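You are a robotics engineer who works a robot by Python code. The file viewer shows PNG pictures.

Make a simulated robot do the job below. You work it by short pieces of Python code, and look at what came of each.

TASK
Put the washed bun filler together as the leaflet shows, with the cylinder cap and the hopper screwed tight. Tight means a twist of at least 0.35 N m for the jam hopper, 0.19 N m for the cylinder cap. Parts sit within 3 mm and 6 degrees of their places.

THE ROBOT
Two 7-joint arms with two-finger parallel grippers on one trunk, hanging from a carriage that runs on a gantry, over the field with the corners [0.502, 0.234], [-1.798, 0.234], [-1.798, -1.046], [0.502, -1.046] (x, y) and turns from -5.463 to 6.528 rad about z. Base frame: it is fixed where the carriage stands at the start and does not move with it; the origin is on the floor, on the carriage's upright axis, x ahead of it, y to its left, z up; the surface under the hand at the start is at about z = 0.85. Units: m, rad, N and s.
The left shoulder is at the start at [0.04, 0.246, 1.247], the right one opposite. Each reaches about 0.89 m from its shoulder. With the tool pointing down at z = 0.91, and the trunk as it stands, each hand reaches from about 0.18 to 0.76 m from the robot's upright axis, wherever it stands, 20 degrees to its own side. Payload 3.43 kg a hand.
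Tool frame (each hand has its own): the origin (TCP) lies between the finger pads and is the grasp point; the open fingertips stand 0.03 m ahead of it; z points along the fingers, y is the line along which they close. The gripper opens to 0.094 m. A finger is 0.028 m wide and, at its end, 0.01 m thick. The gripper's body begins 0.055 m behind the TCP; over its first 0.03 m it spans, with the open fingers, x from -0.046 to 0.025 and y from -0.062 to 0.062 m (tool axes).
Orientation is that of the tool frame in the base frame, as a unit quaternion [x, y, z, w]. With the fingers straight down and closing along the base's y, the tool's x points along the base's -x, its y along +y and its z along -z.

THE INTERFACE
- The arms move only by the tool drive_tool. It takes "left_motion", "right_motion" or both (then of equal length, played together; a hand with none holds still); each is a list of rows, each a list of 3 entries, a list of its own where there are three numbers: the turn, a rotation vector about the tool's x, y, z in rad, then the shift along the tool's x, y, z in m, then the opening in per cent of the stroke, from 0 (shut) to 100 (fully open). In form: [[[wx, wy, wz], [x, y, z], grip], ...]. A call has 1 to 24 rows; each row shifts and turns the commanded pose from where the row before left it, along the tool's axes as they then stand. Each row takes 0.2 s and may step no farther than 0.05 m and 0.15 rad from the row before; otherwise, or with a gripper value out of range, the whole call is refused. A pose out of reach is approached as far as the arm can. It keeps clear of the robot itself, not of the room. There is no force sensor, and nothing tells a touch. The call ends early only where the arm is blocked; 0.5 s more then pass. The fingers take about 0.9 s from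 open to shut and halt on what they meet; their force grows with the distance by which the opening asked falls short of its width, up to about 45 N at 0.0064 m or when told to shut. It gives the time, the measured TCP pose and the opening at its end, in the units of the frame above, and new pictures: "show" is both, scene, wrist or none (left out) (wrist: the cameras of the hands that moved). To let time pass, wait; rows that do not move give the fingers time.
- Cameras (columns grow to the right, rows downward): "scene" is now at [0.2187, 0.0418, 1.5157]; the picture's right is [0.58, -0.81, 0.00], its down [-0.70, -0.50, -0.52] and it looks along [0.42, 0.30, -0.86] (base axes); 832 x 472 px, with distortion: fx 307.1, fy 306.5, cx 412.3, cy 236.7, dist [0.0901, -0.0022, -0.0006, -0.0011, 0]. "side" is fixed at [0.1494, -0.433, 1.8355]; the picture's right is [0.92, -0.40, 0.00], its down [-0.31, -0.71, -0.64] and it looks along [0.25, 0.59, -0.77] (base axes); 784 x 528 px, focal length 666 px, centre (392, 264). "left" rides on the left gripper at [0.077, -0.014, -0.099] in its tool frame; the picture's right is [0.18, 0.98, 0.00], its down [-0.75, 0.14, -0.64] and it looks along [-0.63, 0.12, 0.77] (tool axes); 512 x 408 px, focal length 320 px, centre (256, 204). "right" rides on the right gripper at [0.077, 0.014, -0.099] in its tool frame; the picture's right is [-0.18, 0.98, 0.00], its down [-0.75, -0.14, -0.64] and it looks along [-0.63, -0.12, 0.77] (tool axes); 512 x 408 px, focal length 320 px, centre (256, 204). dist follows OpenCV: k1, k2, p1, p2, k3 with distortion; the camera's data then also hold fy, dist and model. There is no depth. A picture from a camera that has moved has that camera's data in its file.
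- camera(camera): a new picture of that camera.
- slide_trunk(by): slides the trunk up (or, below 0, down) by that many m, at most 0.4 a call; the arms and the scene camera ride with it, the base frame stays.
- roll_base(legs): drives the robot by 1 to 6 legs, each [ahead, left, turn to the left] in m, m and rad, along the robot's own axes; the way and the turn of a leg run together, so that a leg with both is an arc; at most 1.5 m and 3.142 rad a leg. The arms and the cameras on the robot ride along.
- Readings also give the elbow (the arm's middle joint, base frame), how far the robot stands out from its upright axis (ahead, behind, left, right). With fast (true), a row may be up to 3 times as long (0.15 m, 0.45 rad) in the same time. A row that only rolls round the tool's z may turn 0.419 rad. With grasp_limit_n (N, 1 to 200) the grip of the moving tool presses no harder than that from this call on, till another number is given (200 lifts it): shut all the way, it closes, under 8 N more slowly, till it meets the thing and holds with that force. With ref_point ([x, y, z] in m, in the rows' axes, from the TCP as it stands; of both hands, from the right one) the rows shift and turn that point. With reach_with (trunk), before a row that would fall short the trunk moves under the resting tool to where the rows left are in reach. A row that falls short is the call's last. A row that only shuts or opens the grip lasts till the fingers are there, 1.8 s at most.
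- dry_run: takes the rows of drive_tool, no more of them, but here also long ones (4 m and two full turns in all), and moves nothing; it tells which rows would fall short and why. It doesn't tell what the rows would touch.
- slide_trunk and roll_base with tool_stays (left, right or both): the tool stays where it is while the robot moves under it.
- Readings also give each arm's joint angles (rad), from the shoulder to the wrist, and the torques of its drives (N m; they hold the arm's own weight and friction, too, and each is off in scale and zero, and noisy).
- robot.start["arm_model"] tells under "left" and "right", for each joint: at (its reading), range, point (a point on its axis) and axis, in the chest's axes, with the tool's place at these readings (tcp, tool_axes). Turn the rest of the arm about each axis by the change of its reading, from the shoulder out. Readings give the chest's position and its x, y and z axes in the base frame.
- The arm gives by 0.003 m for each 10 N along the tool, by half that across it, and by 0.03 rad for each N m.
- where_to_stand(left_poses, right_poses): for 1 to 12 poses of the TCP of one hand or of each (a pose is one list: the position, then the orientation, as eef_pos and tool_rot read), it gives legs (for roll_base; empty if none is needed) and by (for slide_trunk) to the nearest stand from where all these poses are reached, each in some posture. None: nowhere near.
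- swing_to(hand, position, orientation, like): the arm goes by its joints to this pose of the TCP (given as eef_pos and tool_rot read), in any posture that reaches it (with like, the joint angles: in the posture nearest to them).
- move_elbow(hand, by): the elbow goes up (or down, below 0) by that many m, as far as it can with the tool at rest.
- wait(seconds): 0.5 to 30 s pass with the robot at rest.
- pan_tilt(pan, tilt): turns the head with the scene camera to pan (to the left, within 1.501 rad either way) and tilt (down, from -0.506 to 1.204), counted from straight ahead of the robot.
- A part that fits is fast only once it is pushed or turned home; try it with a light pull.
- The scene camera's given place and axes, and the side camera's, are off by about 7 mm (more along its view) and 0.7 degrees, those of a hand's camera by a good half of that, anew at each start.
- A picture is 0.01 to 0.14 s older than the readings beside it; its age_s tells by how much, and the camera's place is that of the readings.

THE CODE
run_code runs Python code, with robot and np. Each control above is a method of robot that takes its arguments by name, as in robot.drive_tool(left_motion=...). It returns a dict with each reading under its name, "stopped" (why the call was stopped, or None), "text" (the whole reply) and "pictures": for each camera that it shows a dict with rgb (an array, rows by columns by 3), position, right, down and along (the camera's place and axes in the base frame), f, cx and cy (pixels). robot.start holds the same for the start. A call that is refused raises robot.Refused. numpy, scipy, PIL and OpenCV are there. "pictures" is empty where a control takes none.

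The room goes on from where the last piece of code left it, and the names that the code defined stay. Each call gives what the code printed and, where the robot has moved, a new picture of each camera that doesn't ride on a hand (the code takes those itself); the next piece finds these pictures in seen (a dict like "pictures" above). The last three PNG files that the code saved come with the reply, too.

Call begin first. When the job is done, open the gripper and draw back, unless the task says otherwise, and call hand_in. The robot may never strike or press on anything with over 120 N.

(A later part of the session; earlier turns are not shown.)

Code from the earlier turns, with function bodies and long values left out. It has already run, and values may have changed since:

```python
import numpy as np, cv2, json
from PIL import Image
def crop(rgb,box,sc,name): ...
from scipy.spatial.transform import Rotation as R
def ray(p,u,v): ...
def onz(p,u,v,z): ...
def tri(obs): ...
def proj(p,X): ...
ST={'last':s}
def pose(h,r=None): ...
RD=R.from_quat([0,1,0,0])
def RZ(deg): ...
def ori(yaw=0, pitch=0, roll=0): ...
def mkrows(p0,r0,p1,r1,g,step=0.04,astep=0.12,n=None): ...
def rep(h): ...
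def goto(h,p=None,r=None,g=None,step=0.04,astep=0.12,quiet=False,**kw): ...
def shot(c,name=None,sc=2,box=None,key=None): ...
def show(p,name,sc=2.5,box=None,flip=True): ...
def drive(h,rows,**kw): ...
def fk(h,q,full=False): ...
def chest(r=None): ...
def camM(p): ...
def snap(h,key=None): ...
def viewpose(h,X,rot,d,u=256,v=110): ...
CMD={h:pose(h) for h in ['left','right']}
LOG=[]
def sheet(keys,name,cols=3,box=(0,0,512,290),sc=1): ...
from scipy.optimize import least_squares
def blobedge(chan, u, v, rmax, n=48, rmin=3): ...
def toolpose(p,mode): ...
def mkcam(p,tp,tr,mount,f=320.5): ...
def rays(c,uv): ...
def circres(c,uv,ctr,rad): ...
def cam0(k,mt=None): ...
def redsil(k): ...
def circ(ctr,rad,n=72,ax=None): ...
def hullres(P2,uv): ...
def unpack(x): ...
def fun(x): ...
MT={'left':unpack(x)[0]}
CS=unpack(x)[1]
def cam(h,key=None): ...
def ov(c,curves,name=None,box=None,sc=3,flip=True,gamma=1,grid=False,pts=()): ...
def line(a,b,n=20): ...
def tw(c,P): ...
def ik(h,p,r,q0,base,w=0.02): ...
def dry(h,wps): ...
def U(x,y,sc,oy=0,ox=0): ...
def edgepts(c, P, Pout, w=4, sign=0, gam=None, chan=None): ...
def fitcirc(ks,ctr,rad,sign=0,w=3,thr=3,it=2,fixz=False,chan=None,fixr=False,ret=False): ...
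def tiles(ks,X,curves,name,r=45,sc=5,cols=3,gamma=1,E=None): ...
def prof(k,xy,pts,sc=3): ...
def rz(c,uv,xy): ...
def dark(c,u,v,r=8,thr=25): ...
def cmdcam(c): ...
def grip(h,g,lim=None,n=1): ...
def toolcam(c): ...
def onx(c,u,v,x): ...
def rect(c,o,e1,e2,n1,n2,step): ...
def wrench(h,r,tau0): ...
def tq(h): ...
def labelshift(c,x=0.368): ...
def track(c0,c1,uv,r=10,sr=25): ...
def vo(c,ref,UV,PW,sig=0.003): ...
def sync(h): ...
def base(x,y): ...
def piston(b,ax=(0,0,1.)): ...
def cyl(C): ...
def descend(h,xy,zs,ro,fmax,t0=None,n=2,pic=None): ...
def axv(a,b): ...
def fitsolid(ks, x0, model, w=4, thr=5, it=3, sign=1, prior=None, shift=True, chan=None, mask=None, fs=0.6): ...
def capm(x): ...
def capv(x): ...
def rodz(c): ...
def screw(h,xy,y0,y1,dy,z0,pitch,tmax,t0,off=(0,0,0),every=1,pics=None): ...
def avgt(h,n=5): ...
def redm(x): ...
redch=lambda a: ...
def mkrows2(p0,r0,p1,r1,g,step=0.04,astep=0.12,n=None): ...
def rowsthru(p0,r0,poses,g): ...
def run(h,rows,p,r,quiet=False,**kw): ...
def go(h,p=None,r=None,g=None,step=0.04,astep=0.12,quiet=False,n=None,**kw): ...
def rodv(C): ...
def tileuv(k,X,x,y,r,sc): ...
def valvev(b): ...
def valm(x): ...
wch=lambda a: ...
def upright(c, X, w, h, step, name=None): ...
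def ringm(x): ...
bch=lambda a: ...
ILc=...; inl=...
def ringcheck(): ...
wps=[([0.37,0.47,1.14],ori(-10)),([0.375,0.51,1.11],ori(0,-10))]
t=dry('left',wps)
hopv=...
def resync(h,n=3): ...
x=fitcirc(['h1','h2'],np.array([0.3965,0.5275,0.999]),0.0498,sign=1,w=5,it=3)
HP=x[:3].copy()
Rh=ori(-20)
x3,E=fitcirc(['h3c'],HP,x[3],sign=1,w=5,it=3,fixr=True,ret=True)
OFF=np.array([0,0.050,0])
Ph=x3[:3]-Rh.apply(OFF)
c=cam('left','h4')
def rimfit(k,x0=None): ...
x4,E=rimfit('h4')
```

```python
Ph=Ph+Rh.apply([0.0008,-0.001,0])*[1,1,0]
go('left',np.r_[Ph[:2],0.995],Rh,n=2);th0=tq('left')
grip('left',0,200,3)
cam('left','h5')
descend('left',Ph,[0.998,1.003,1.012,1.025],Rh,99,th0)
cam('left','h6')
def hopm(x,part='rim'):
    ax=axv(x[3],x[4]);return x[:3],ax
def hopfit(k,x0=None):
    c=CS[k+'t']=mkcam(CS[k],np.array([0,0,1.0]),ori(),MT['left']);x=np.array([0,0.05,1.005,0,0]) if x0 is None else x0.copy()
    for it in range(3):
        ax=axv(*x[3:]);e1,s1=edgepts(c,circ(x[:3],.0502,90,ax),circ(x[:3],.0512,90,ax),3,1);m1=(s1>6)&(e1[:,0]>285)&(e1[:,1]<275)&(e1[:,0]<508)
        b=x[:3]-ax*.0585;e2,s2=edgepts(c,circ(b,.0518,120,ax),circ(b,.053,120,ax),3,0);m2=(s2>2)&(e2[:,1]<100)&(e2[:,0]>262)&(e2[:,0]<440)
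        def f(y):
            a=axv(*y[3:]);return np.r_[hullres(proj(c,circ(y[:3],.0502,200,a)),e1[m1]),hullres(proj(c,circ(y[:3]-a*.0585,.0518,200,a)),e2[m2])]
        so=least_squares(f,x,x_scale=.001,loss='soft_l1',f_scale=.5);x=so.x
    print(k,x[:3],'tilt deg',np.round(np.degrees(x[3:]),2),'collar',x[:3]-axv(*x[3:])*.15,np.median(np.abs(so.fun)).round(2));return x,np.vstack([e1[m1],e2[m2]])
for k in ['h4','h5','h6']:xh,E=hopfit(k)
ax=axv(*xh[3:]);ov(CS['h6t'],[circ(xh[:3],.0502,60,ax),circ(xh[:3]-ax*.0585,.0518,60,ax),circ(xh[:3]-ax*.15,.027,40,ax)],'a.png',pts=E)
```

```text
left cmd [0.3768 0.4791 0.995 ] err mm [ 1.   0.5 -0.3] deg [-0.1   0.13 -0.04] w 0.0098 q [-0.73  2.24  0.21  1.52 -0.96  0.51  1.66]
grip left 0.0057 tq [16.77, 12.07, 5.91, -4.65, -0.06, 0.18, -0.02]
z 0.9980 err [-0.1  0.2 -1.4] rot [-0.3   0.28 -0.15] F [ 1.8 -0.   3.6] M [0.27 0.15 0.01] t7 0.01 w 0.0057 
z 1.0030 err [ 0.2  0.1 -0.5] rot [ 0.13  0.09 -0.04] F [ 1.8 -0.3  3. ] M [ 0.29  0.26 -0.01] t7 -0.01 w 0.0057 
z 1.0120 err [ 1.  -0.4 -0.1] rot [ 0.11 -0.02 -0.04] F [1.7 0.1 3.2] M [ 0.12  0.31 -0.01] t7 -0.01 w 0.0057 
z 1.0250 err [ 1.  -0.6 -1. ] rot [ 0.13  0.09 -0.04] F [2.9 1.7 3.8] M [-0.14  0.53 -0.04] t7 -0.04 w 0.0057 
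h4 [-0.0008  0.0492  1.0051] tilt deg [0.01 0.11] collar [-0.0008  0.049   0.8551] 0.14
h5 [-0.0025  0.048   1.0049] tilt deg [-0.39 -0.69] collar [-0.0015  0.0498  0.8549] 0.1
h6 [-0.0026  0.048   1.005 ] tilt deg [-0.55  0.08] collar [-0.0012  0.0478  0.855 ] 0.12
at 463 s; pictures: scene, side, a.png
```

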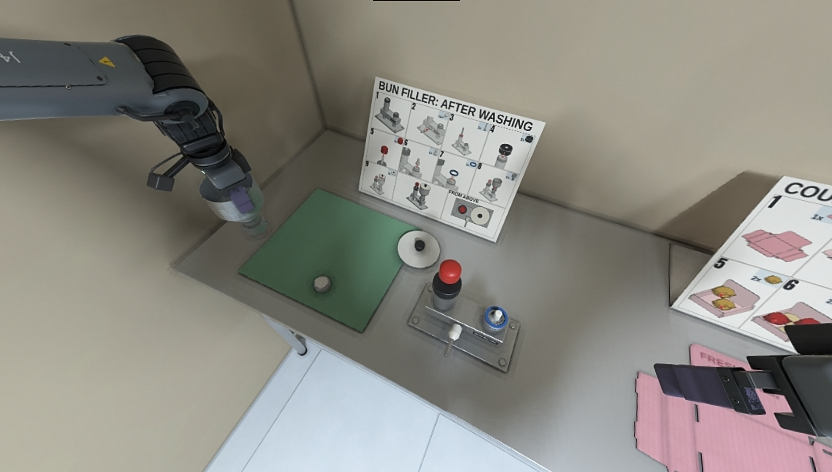

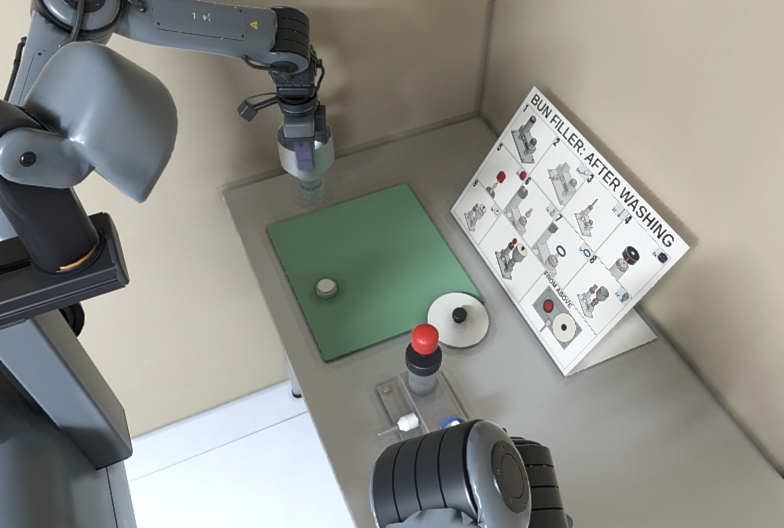

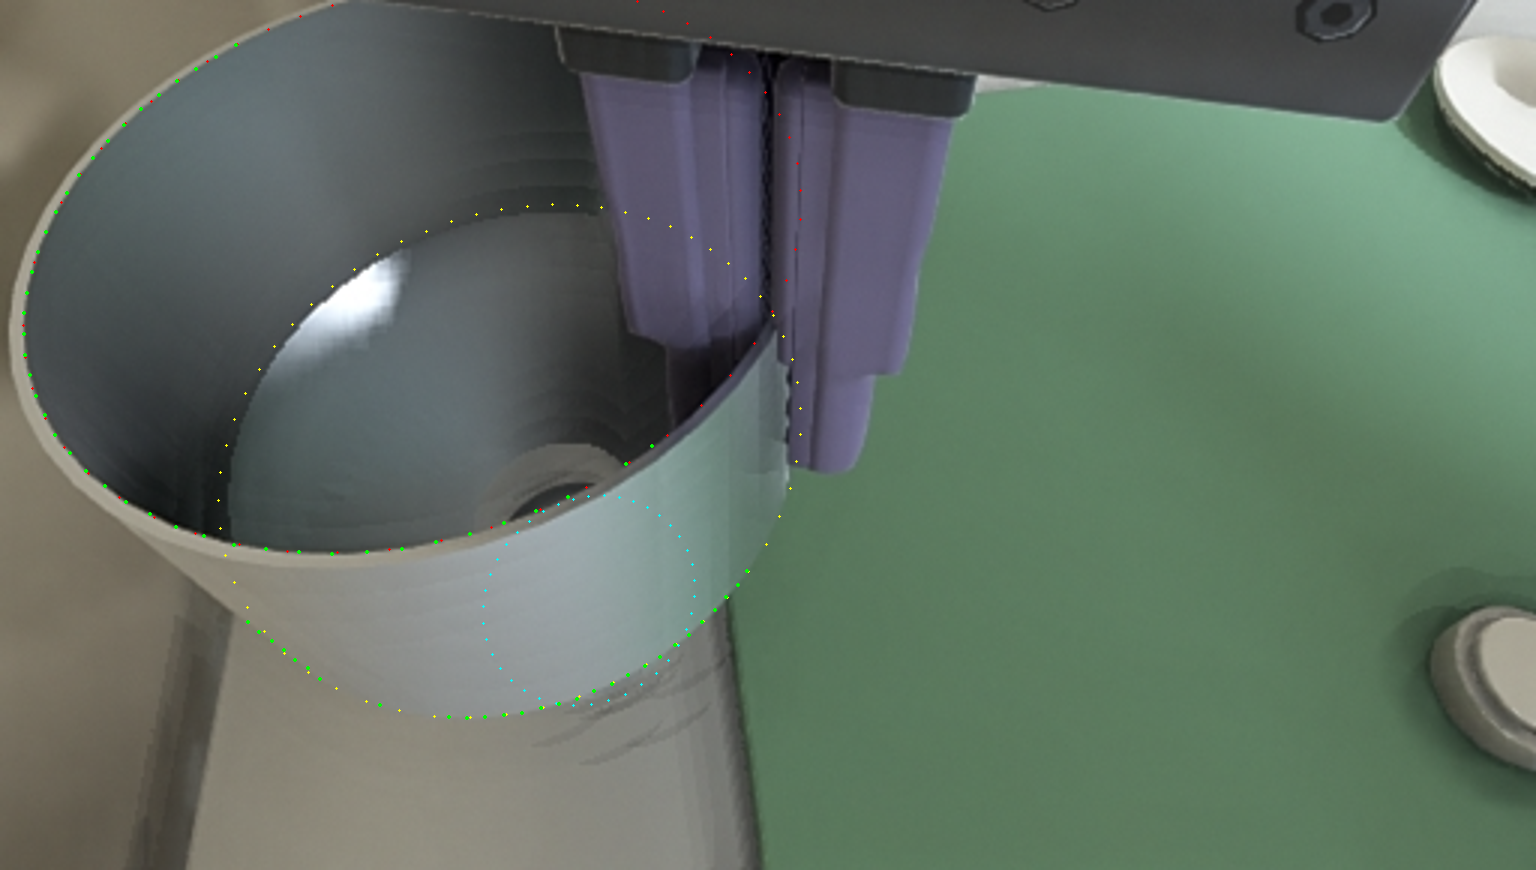

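```python
def setH(xh):
    global Ht,Rcor
    ax=axv(*xh[3:]);Ht=RD.inv().apply(xh[:3]-ax*.15-[0,0,1.0])   # collar bottom centre, tool frame
    v=np.cross(ax,[0,0,1.]);Rcor=R.from_rotvec(v)                 # world-like correction at yaw 0
    print('Ht',Ht)
def hpose(C,yaw):
    ro=RZ(yaw)*Rcor*RD;return np.array(C)-ro.apply(Ht),ro
setH(xh)
wps=[([0.37,0.45,1.10],Rh),([0.35,0.36,1.24],ori(-50))]
t=dry('left',wps);print(t)
if 'every row' in t:
    for Pp,ro in wps:go('left',Pp,ro,step=0.025,astep=0.08)
    base(-0.12,-0.50)
    cam('left','h7');xh,E=hopfit('h7',xh)
    print(CMD['left'][0]+CMD['left'][1].apply(Ht))
    wps=[hpose([0.3965,-0.11,1.09],-60),hpose([0.3965,-0.10,1.02],-60),hpose([0.3965,-0.0911,0.985],-60)]
    print(wps[-1][0],dry('left',wps+[hpose([0.3965,-0.0911,0.94],y) for y in(-60,-120,-180,-240,-290)]))
```

```text
Ht [0.0012 0.0478 0.145 ]
every row is in reach
left cmd [0.37 0.45 1.1 ] err mm [-0.2 -0.8 -0.2] deg [ 0.11 -0.02 -0.04] w 0.0057 q [-0.5   2.31  0.21  1.6  -1.14  0.62  1.65]
left cmd [0.35 0.36 1.24] err mm [ 0.8 -1.9 -2.1] deg [0.2  0.16 0.05] w 0.0057 q [-0.26  2.54  0.27  1.68 -1.26  0.89  1.23]
base [-0.12, -0.4959, 1.2417] [1.0, 0.0005, -0.0002] left [ 0.3297 -0.0756  1.239 ] elbow [0.021, -0.0657, 1.5078]
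h7 [-0.0028  0.0478  1.0051] tilt deg [-0.49 -0.04] collar [-0.0015  0.0479  0.8551] 0.22
[ 0.3655 -0.0439  1.094 ]
[ 0.3562 -0.1173  1.1299] every row is in reach
at 469 s; pictures: scene, side
```

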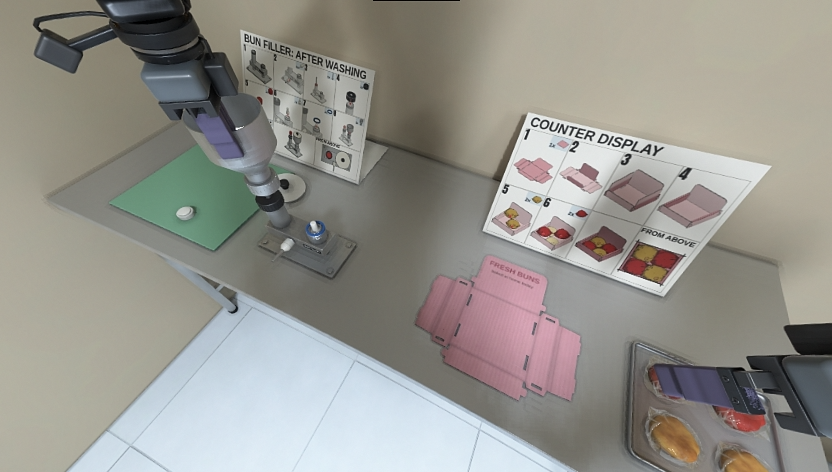

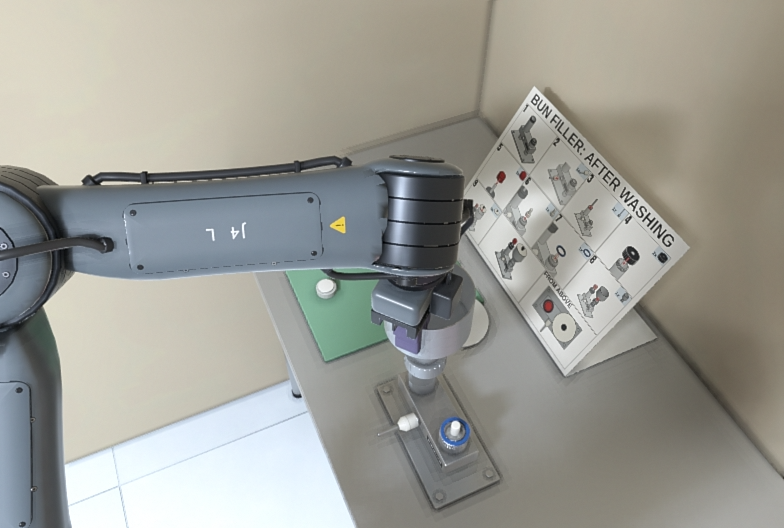

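```python
setH(xh)
wps=[hpose([0.3965,-0.11,1.09],-60),hpose([0.3965,-0.10,1.02],-60),hpose([0.3965,-0.0911,0.983],-60)]
for Pp,ro in wps:go('left',Pp,ro,step=0.02,astep=0.08)
c=cam('left','h8');CS['h8c']=cmdcam(c);ov(CS['h8c'],inl(ILc),'a.png')
wr=[([0.36,-0.45,1.08],ori(70,45)),([0.38,-0.32,1.0],ori(88,50)),([0.385,-0.25,0.97],ori(88,52))]
def arcpose(yaw,d=0.16,z=0.965,pt=52): return (np.r_[ILc[:2]-RZ(yaw).apply([d,0.012,0])[:2],z],ori(yaw,pt))
wr=[wr[0],arcpose(90,0.23,1.0),arcpose(90)]
t=dry('right',wr+[arcpose(60),arcpose(35),arcpose(20)]);print(t)
if 'every row' in t:
    for Pp,ro in wr:go('right',Pp,ro)
    cam('right','o11');ov(CS['o11'],[],'b.png')
    im=upright(CS['o11'],ILc+[0,0,.015],.09,.10,.0001,'c.png')
```

```text
Ht [0.0015 0.0479 0.1449]
left cmd [ 0.3564 -0.1362  1.2349] err mm [-0.2  1.2 -0.6] deg [0.18 0.04 0.36] w 0.0057 q [-0.41  2.56  0.5   1.65 -1.34  0.85  1.17]
left cmd [ 0.3565 -0.1263  1.1649] err mm [ 0.2  0.4 -1. ] deg [0.18 0.04 0.36] w 0.0057 q [-0.5   2.45  0.5   1.76 -1.23  0.68  1.28]
left cmd [ 0.3565 -0.1173  1.128 ] err mm [-0.5  2.  -1.6] deg [0.18 0.04 0.36] w 0.0057 q [-0.55  2.4   0.48  1.79 -1.17  0.61  1.3 ]
right hand would fall short: row 11 (row 11: the arm would meet the robot's body; short by 0.013 m and 0.087 rad; no clear posture reaches the last pose from here; it does with the tool turned by [0.157, 0.052, 0.209] rad about the base axes; with reach_with the robot looks for a place from which the rows are in reach)
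at 473 s; pictures: scene, side, a.png
```

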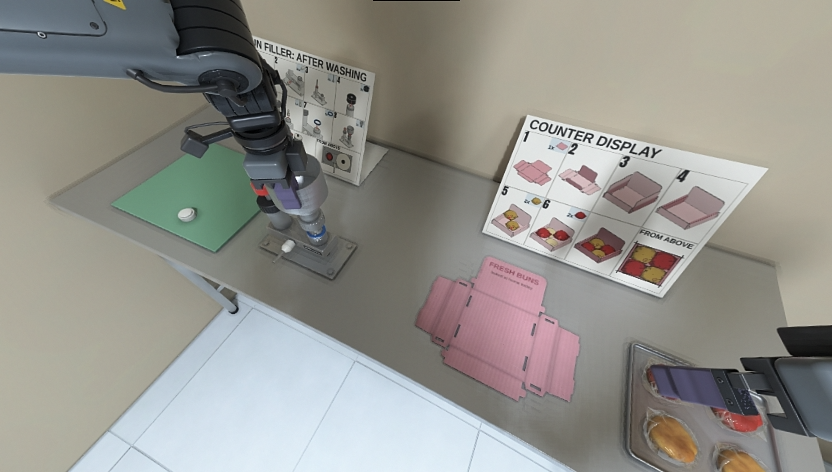

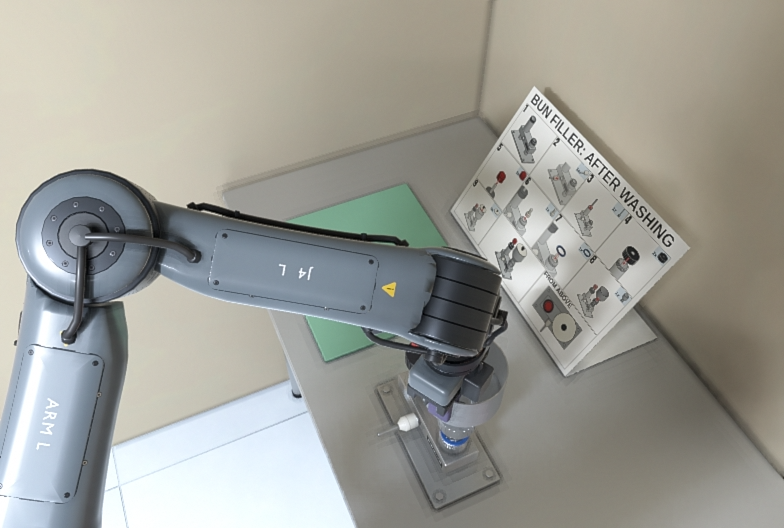

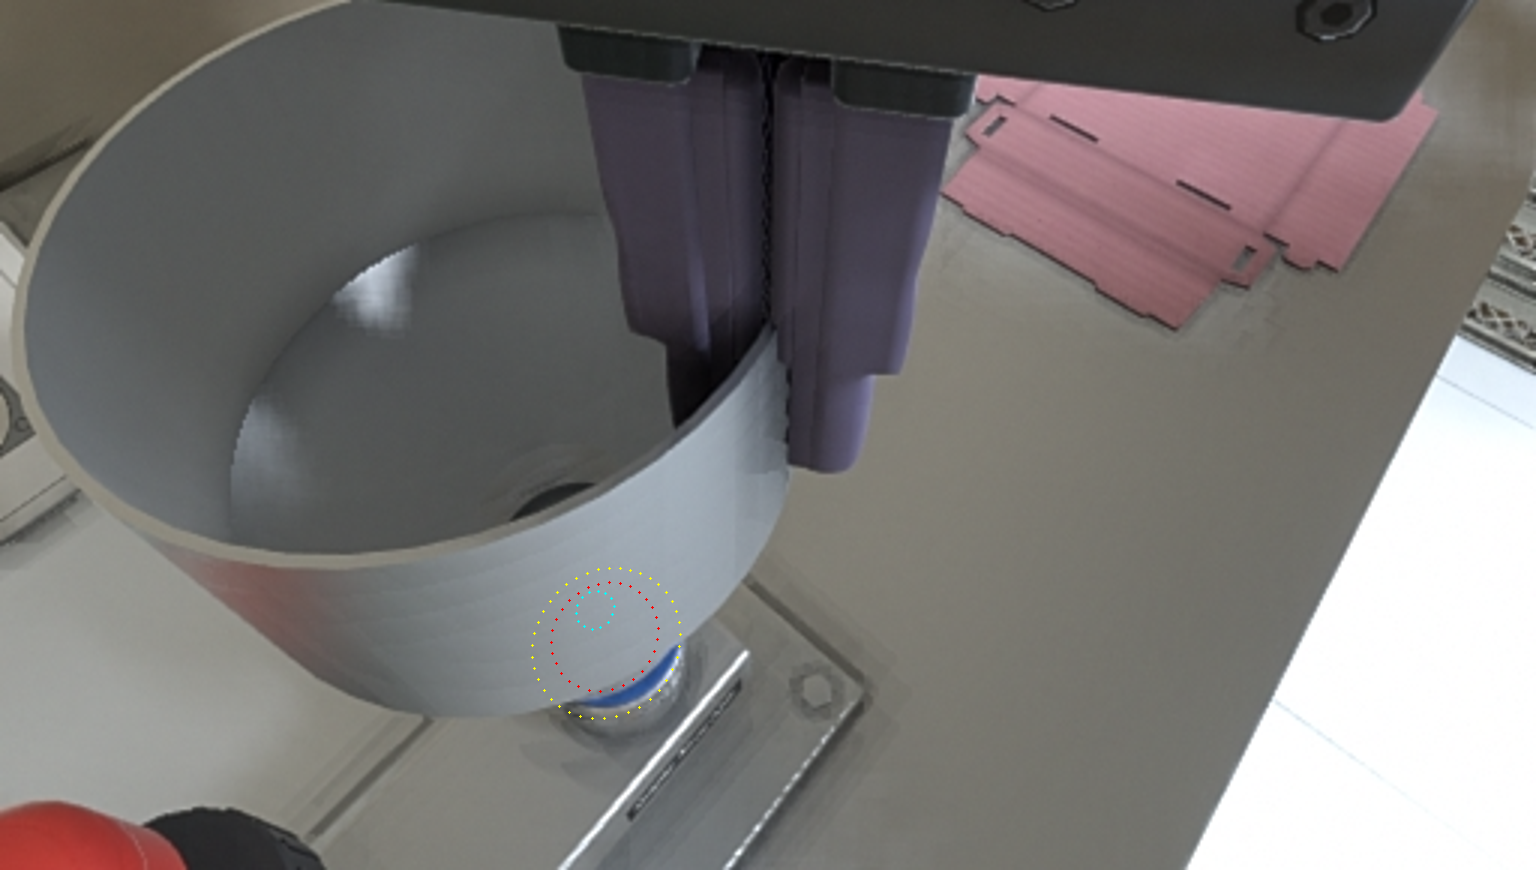

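```python
for d,pt in[(0.2,55),(0.23,55)]:
  for yaw in (125,110,90,60,45,35):
    t=dry('right',[wr[0],arcpose(min(max(yaw,70),100),0.26,1.0,pt),arcpose(yaw,d,0.965,pt)]);print(d,yaw,t[:150])
```

```text
0.2 125 right hand would fall short: row 6, 7 (row 6: the arm is stretched; short by 0.007 m and 0.017 rad; no clear posture reaches the last pose from here; 
0.2 110 right hand would fall short: row 6 (row 6: joint 2 at its end (1 is at the shoulder); short by 0.007 m and 0.017 rad; the last pose is in reach with t
0.2 90 every row is in reach
0.2 60 every row is in reach
0.2 45 every row is in reach
0.2 35 every row is in reach
0.23 125 right hand would fall short: row 6, 7 (row 6: the arm is stretched; short by 0.008 m and 0.035 rad; no clear posture reaches the last pose from here; 
0.23 110 right hand would fall short: row 6 (row 6: the arm is stretched; short by 0.003 m and 0.0 rad; the last pose is in reach with the trunk moved by -0.05
0.23 90 every row is in reach
0.23 60 every row is in reach
0.23 45 every row is in reach
0.23 35 every row is in reach
at 473 s; pictures: scene, side
```

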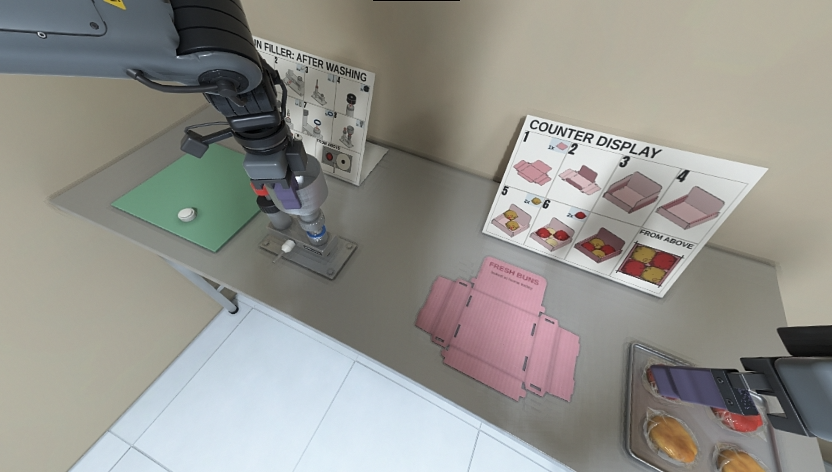

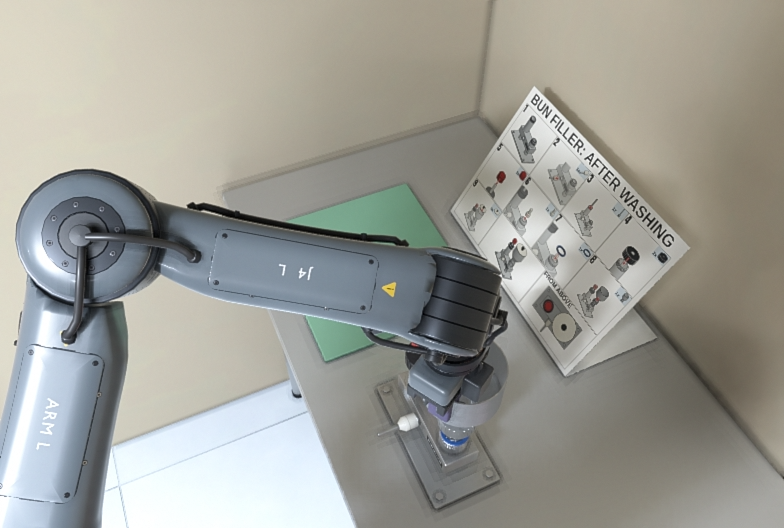

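```python
for Pp,ro in [wr[0],arcpose(90,0.26,1.0,55),arcpose(90,0.19,0.965,53)]:go('right',Pp,ro)
cam('right','o11');im=upright(CS['o11'],ILc+[0,0,.015],.09,.10,.0001,'a.png')
Cc=np.array([0.3965,-0.0911,0.962])
go('left',*hpose(Cc,-60),step=0.007)
cam('right','o12');a=upright(CS['o12'],ILc+[0,0,.01],.08,.08,.0001)
for y in (70,50,35):go('right',*arcpose(y,0.20,0.965,55),quiet=True)
cam('right','o13');b=upright(CS['o13'],ILc+[0,0,.01],.08,.08,.0001)
Image.fromarray(np.hstack([a,b])).save('b.png')
for k in('o12','o13'):
    d=ILc-CS[k]['position'];d[2]=0;d/=np.linalg.norm(d);print(k,'e1',d[1],-d[0])
```

```text
right cmd [ 0.36 -0.45  1.08] err mm [-3.4  1.4 -0.3] deg [ 0.04 -0.2   0.44] w 0.0937 q [ 1.99  0.51 -2.02  2.   -0.44  0.    1.89]
right cmd [ 0.4086 -0.3511  1.0001] err mm [-1.5  0.   2.3] deg [0.09 0.06 0.58] w 0.0937 q [ 1.7   0.23 -2.07  1.48 -0.13  0.36  1.52]
right cmd [ 0.4085 -0.2811  0.965 ] err mm [-2.2 -0.  -0.8] deg [ 0.09 -0.11  0.58] w 0.0937 q [ 1.6   0.02 -2.05  1.26 -0.18  0.34  1.52]
left cmd [ 0.3565 -0.1174  1.107 ] err mm [ 0.8  1.7 -0.4] deg [0.18 0.04 0.36] w 0.0057 q [-0.58  2.39  0.48  1.8  -1.14  0.57  1.32]
o12 e1 0.9999694233391586 -0.007819999152863213
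o13 e1 0.5690420766660419 -0.8223084062464634
at 483 s; pictures: scene, side, a.png, b.png
```

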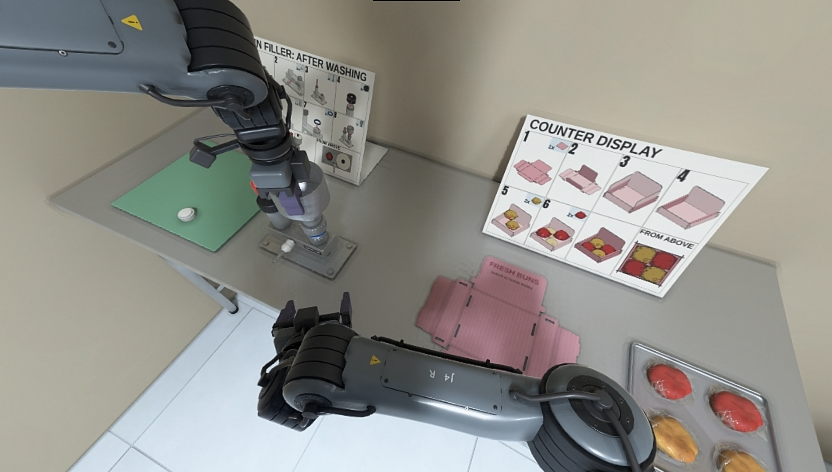

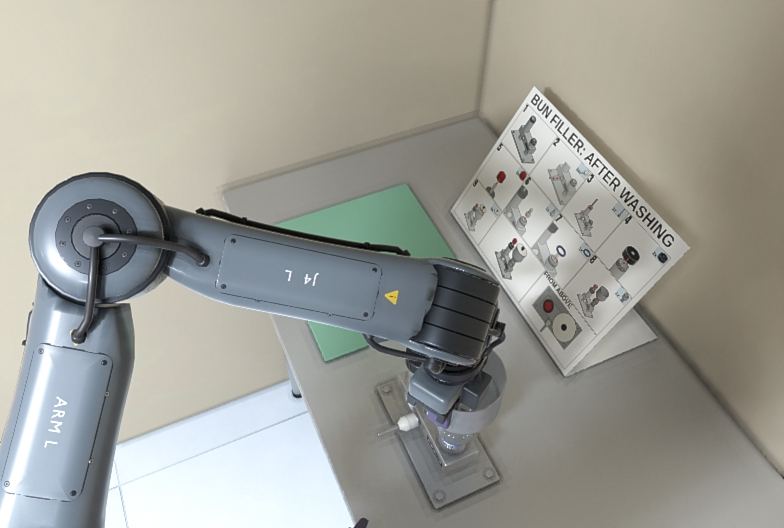

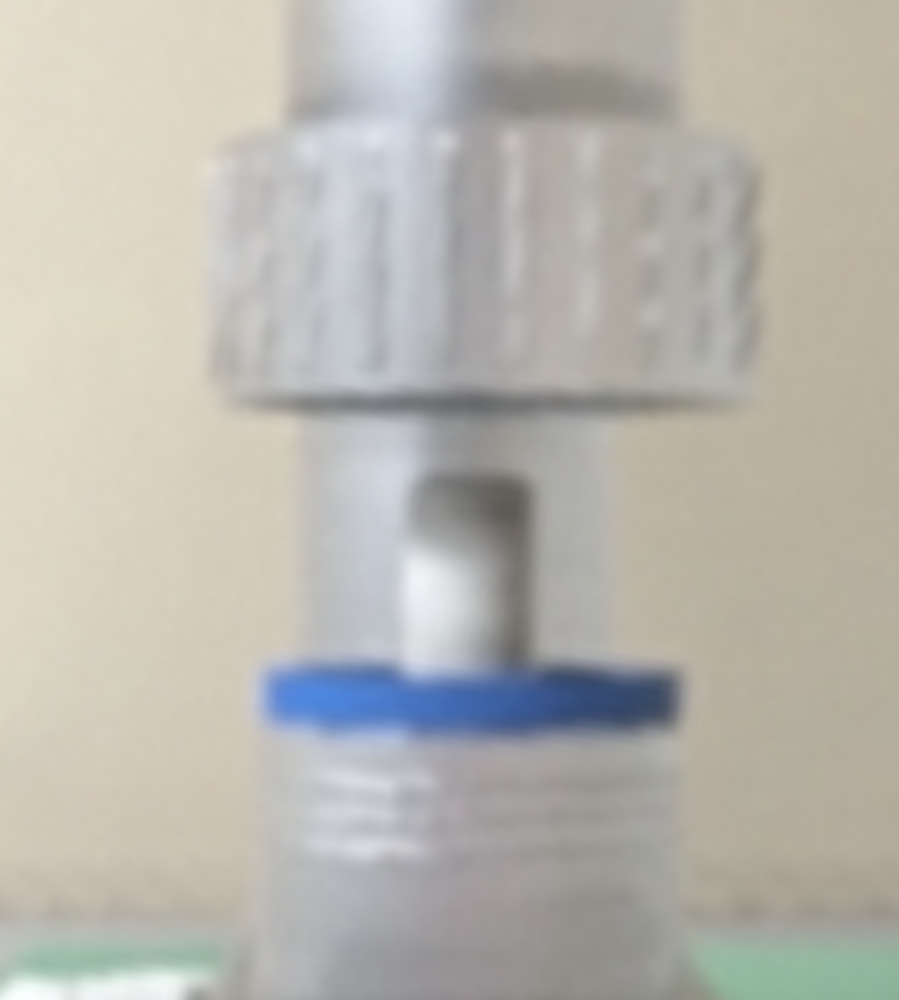

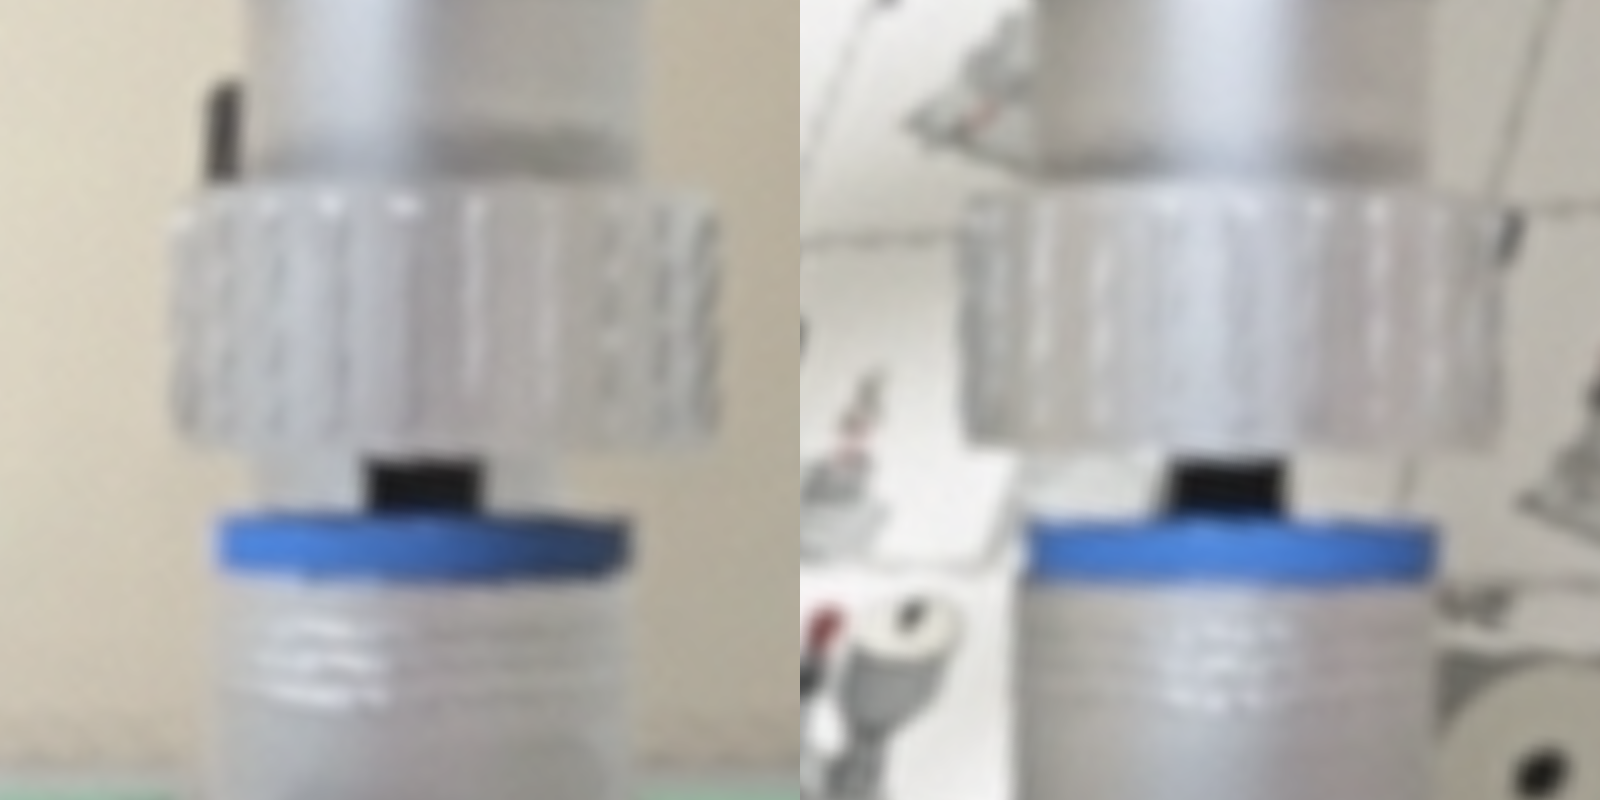

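```python
Cc=Cc+[-0.0022,-0.0010,0]
go('left',*hpose(Cc+[0,0,0.003],-60),n=2)
Cc[2]=0.9575;go('left',*hpose(Cc,-60),n=3)
cam('right','o13');b=upright(CS['o13'],ILc+[0,0,.01],.08,.08,.0001)
for y in (50,70):go('right',*arcpose(y,0.20,0.965,55),quiet=True)
go('right',*arcpose(90,0.19,0.965,53),quiet=True)
cam('right','o12');a=upright(CS['o12'],ILc+[0,0,.01],.08,.08,.0001)
Image.fromarray(np.hstack([a,b])).save('b.png')
```

```text
left cmd [ 0.3543 -0.1183  1.11  ] err mm [ 0.7  2.3 -0.6] deg [0.18 0.04 0.36] w 0.0057 q [-0.57  2.39  0.48  1.81 -1.15  0.57  1.32]
left cmd [ 0.3543 -0.1184  1.1025] err mm [-0.3  1.5 -0.1] deg [0.18 0.04 0.36] w 0.0057 q [-0.58  2.38  0.48  1.82 -1.14  0.56  1.33]
at 487 s; pictures: scene, side, b.png
```

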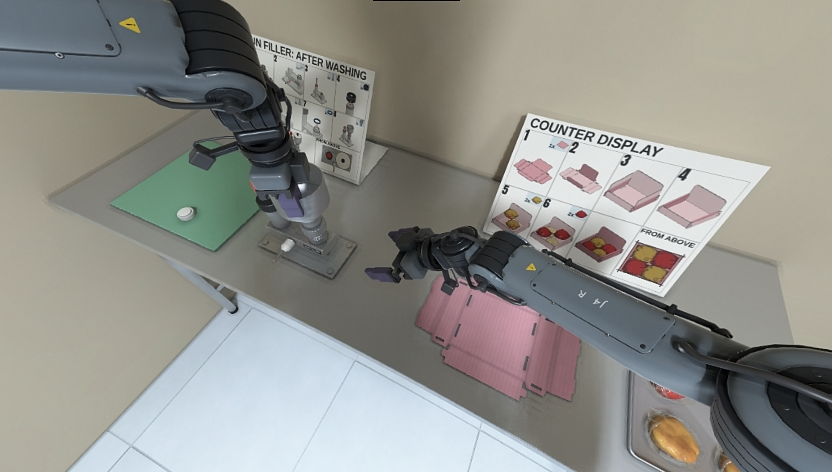

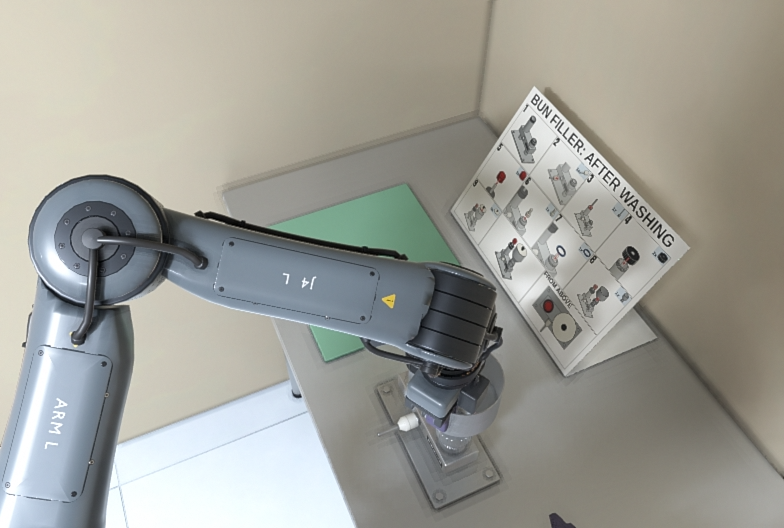

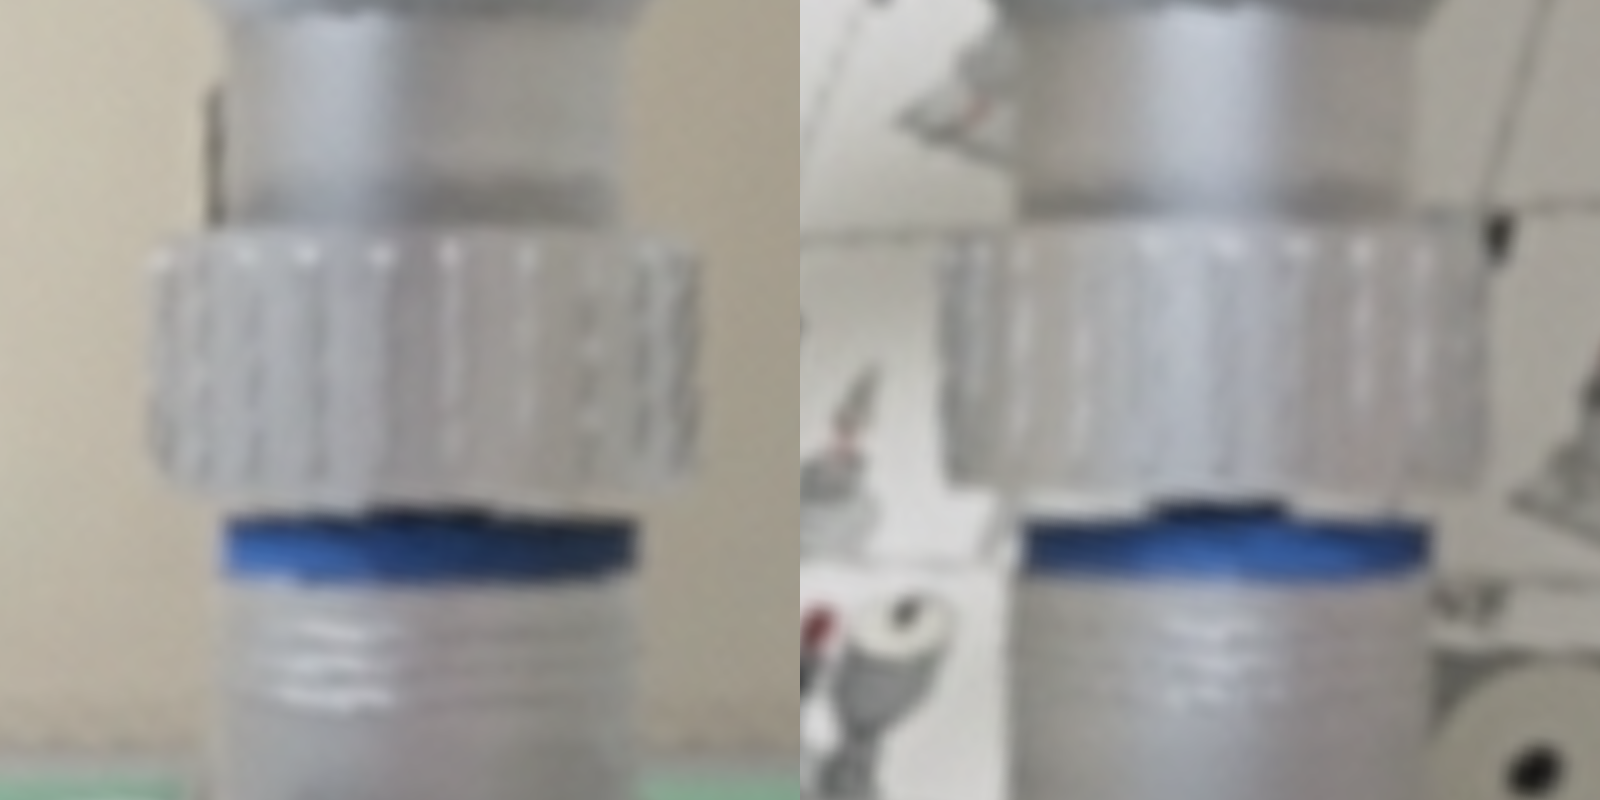

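```python
Cc=Cc+[0.0001,-0.0004,0];Pp,ro=hpose(Cc,-60);go('left',Pp,ro,n=2);th0=tq('left');dz=Pp[2]-Cc[2]
z=descend('left',Pp,[dz+v for v in (0.955,0.9525,0.950,0.948,0.946,0.944,0.942,0.940,0.938,0.936)],ro,4.5,th0)
print('collar cmd z',z-dz)
cam('right','o14');a=upright(CS['o14'],ILc+[0,0,.01],.08,.08,.0001,'a.png')
cam('left','h9');xh9,E=hopfit('h9',xh)
```

```text
left cmd [ 0.3544 -0.1188  1.1025] err mm [ 0.2  2.7 -0.3] deg [0.18 0.04 0.36] w 0.0057 q [-0.58  2.38  0.48  1.82 -1.14  0.56  1.33]
z 1.0999 err [ 0.3  2.3 -0.1] rot [0.18 0.04 0.36] F [ 0.3 -0.1 -1. ] M [-0.02 -0.04 -0.04] t7 -0.04 w 0.0057 
z 1.0974 err [-0.4  2.4  1.6] rot [0.18 0.04 0.36] F [1.4 0.3 0.1] M [-0.05  0.3  -0.05] t7 -0.06 w 0.0057 
z 1.0949 err [-0.7  2.7  0.5] rot [0.18 0.04 0.36] F [ 0.3 -0.8 -0.4] M [ 0.17  0.11 -0.09] t7 -0.09 w 0.0057 
z 1.0929 err [-0.   3.   0.1] rot [0.18 0.04 0.36] F [-0.7 -0.5 -0.2] M [ 0.07 -0.29  0.03] t7 0.04 w 0.0057 
z 1.0909 err [ 0.3  3.4 -0. ] rot [0.18 0.04 0.36] F [ 1.   0.2 -0.7] M [ 0.02  0.15 -0.05] t7 -0.05 w 0.0057 
z 1.0889 err [-0.4  1.7 -0.6] rot [0.18 0.04 0.36] F [-0.8 -0.8 -1.9] M [ 0.13 -0.15  0.04] t7 0.04 w 0.0057 
z 1.0869 err [0.9 3.5 1. ] rot [-0.02  0.15  0.26] F [-2.3 -1.9 -2.2] M [-0.05 -0.26 -0.12] t7 -0.12 w 0.0057 
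z 1.0849 err [0.8 3.5 3.1] rot [0.08 0.1  0.1 ] F [-0.8 -2.2 -7.6] M [ 0.18  0.13 -0.06] t7 -0.06 w 0.0057 
collar cmd z 0.94
h9 [-0.0029  0.0479  1.0049] tilt deg [-0.56  0.15] collar [-0.0014  0.0475  0.8549] 0.11
at 494 s; pictures: scene, side, a.png
```

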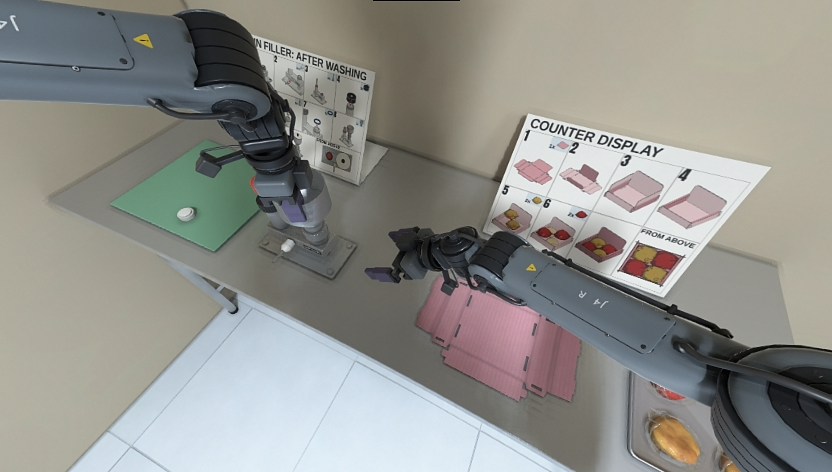

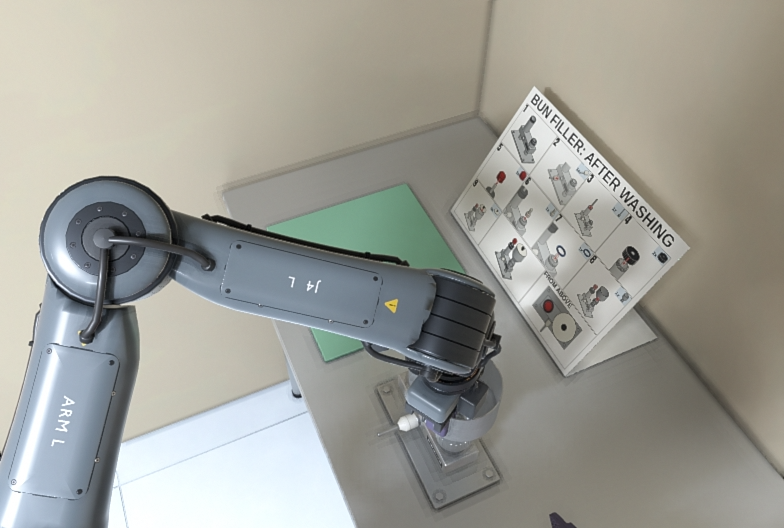

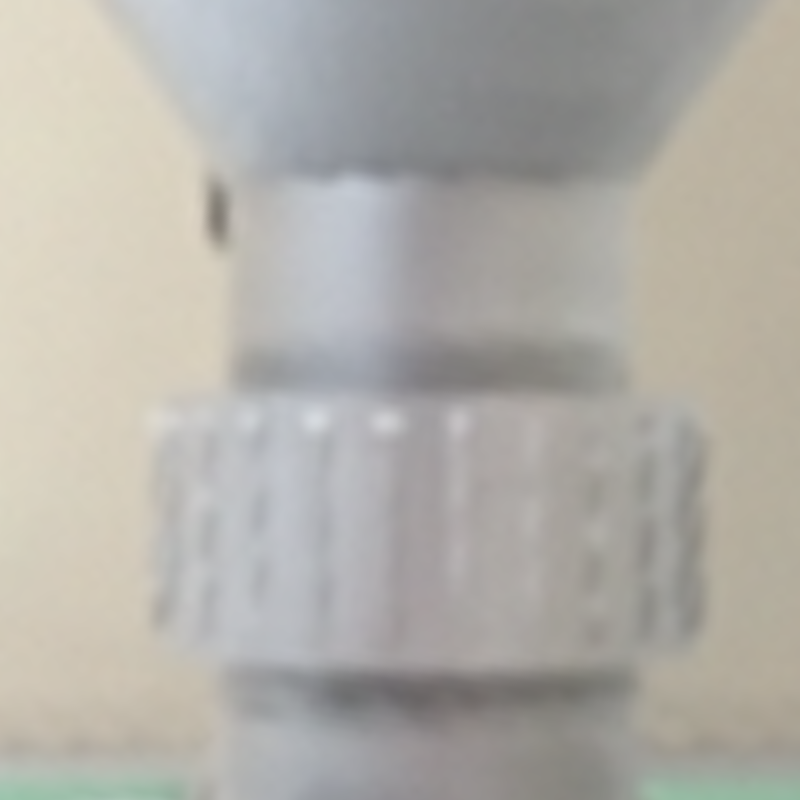

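```python
go('right',*arcpose(90,0.24,0.965,53),quiet=True)
cam('right','o15')
def screwH(y0,y1,dy,z0,pitch,tmax,t0):
    for y in np.arange(y0-dy,y1-1e-6,-dy):
        z=z0-pitch*(y0-y)/360;Pp,ro=hpose(np.r_[Cc[:2],z],y)
        go('left',Pp,ro,n=2,quiet=True);w,dt=wrench('left',ST['last'],t0);l=LOG[-1]
        Mz=w[5]+np.cross(-ro.apply(Ht),w[:3])[2];e=((l[3]+l[5])/2-l[1])*1e3
        print('yaw %.0f z %.4f'%(y,z),'err',np.round(e,1),'rot',np.round(np.degrees((l[4]*l[2].inv()).as_rotvec()),2),'F',np.round(w[:3],1),'t567',np.round(dt[4:],2),'Mz %.2f'%Mz,'w',ST['last']['left_gripper_width'])
        if -dt[6]>tmax:break
    return y,z
th=th0.copy();th[6]=-0.04
Cc=Cc+[-0.0003,-0.0002,0]
yh,zh=screwH(-60,-180,8,0.9405,0.003,0.4,th)
cam('right','o16');Image.fromarray(np.hstack([upright(CS[k],ILc+[0,0,.01],.08,.08,.0001) for k in('o15','o16')])).save('a.png')
cam('left','h9');xh9,E=hopfit('h9',xh)
```

```text
yaw -68 z 0.9404 err [0.7 1.8 2.2] rot [-0.03  0.18  0.75] F [-2.4 -3.  -4.9] t567 [ 0.32  0.46 -0.19] Mz -0.11 w 0.0057
yaw -76 z 0.9404 err [0.8 2.  2.6] rot [0.06 0.15 0.7 ] F [-1.  -2.9 -7.9] t567 [ 0.4   0.53 -0.18] Mz -0.06 w 0.0057
yaw -84 z 0.9403 err [1.5 1.9 2.3] rot [-0.02  0.25  0.49] F [-4.2 -5.4 -4.4] t567 [-0.07  1.02 -0.16] Mz 0.06 w 0.0057
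yaw -92 z 0.9402 err [1.9 3.  1.8] rot [0.16 0.29 0.46] F [-3.3 -3.1 -5.9] t567 [-0.05  0.78 -0.19] Mz -0.04 w 0.0057
yaw -100 z 0.9402 err [1.7 2.7 2.5] rot [0.09 0.23 0.83] F [-3.1 -4.8 -4.2] t567 [ 0.26  1.11 -0.32] Mz -0.07 w 0.0057
yaw -108 z 0.9401 err [1.5 2.7 2.4] rot [0.09 0.1  0.59] F [-3.8 -4.4 -4.7] t567 [-0.07  1.15 -0.4 ] Mz -0.14 w 0.0057
yaw -116 z 0.9400 err [1.8 2.8 2. ] rot [0.11 0.13 0.84] F [-2.3 -4.4 -4.2] t567 [ 0.04  1.22 -0.39] Mz -0.14 w 0.0057
yaw -124 z 0.9400 err [2.4 3.4 2.2] rot [0.13 0.15 0.87] F [-2.3 -3.5 -4.7] t567 [-0.03  1.25 -0.31] Mz -0.10 w 0.0057
yaw -132 z 0.9399 err [2.6 3.7 2.4] rot [0.31 0.11 0.93] F [-2.9 -3.  -3.7] t567 [-0.22  1.29 -0.41] Mz -0.20 w 0.0057
h9 [-0.0031  0.0478  1.005 ] tilt deg [-0.58 -0.2 ] collar [-0.0016  0.0483  0.8551] 0.2
at 502 s; pictures: scene, side, a.png
```

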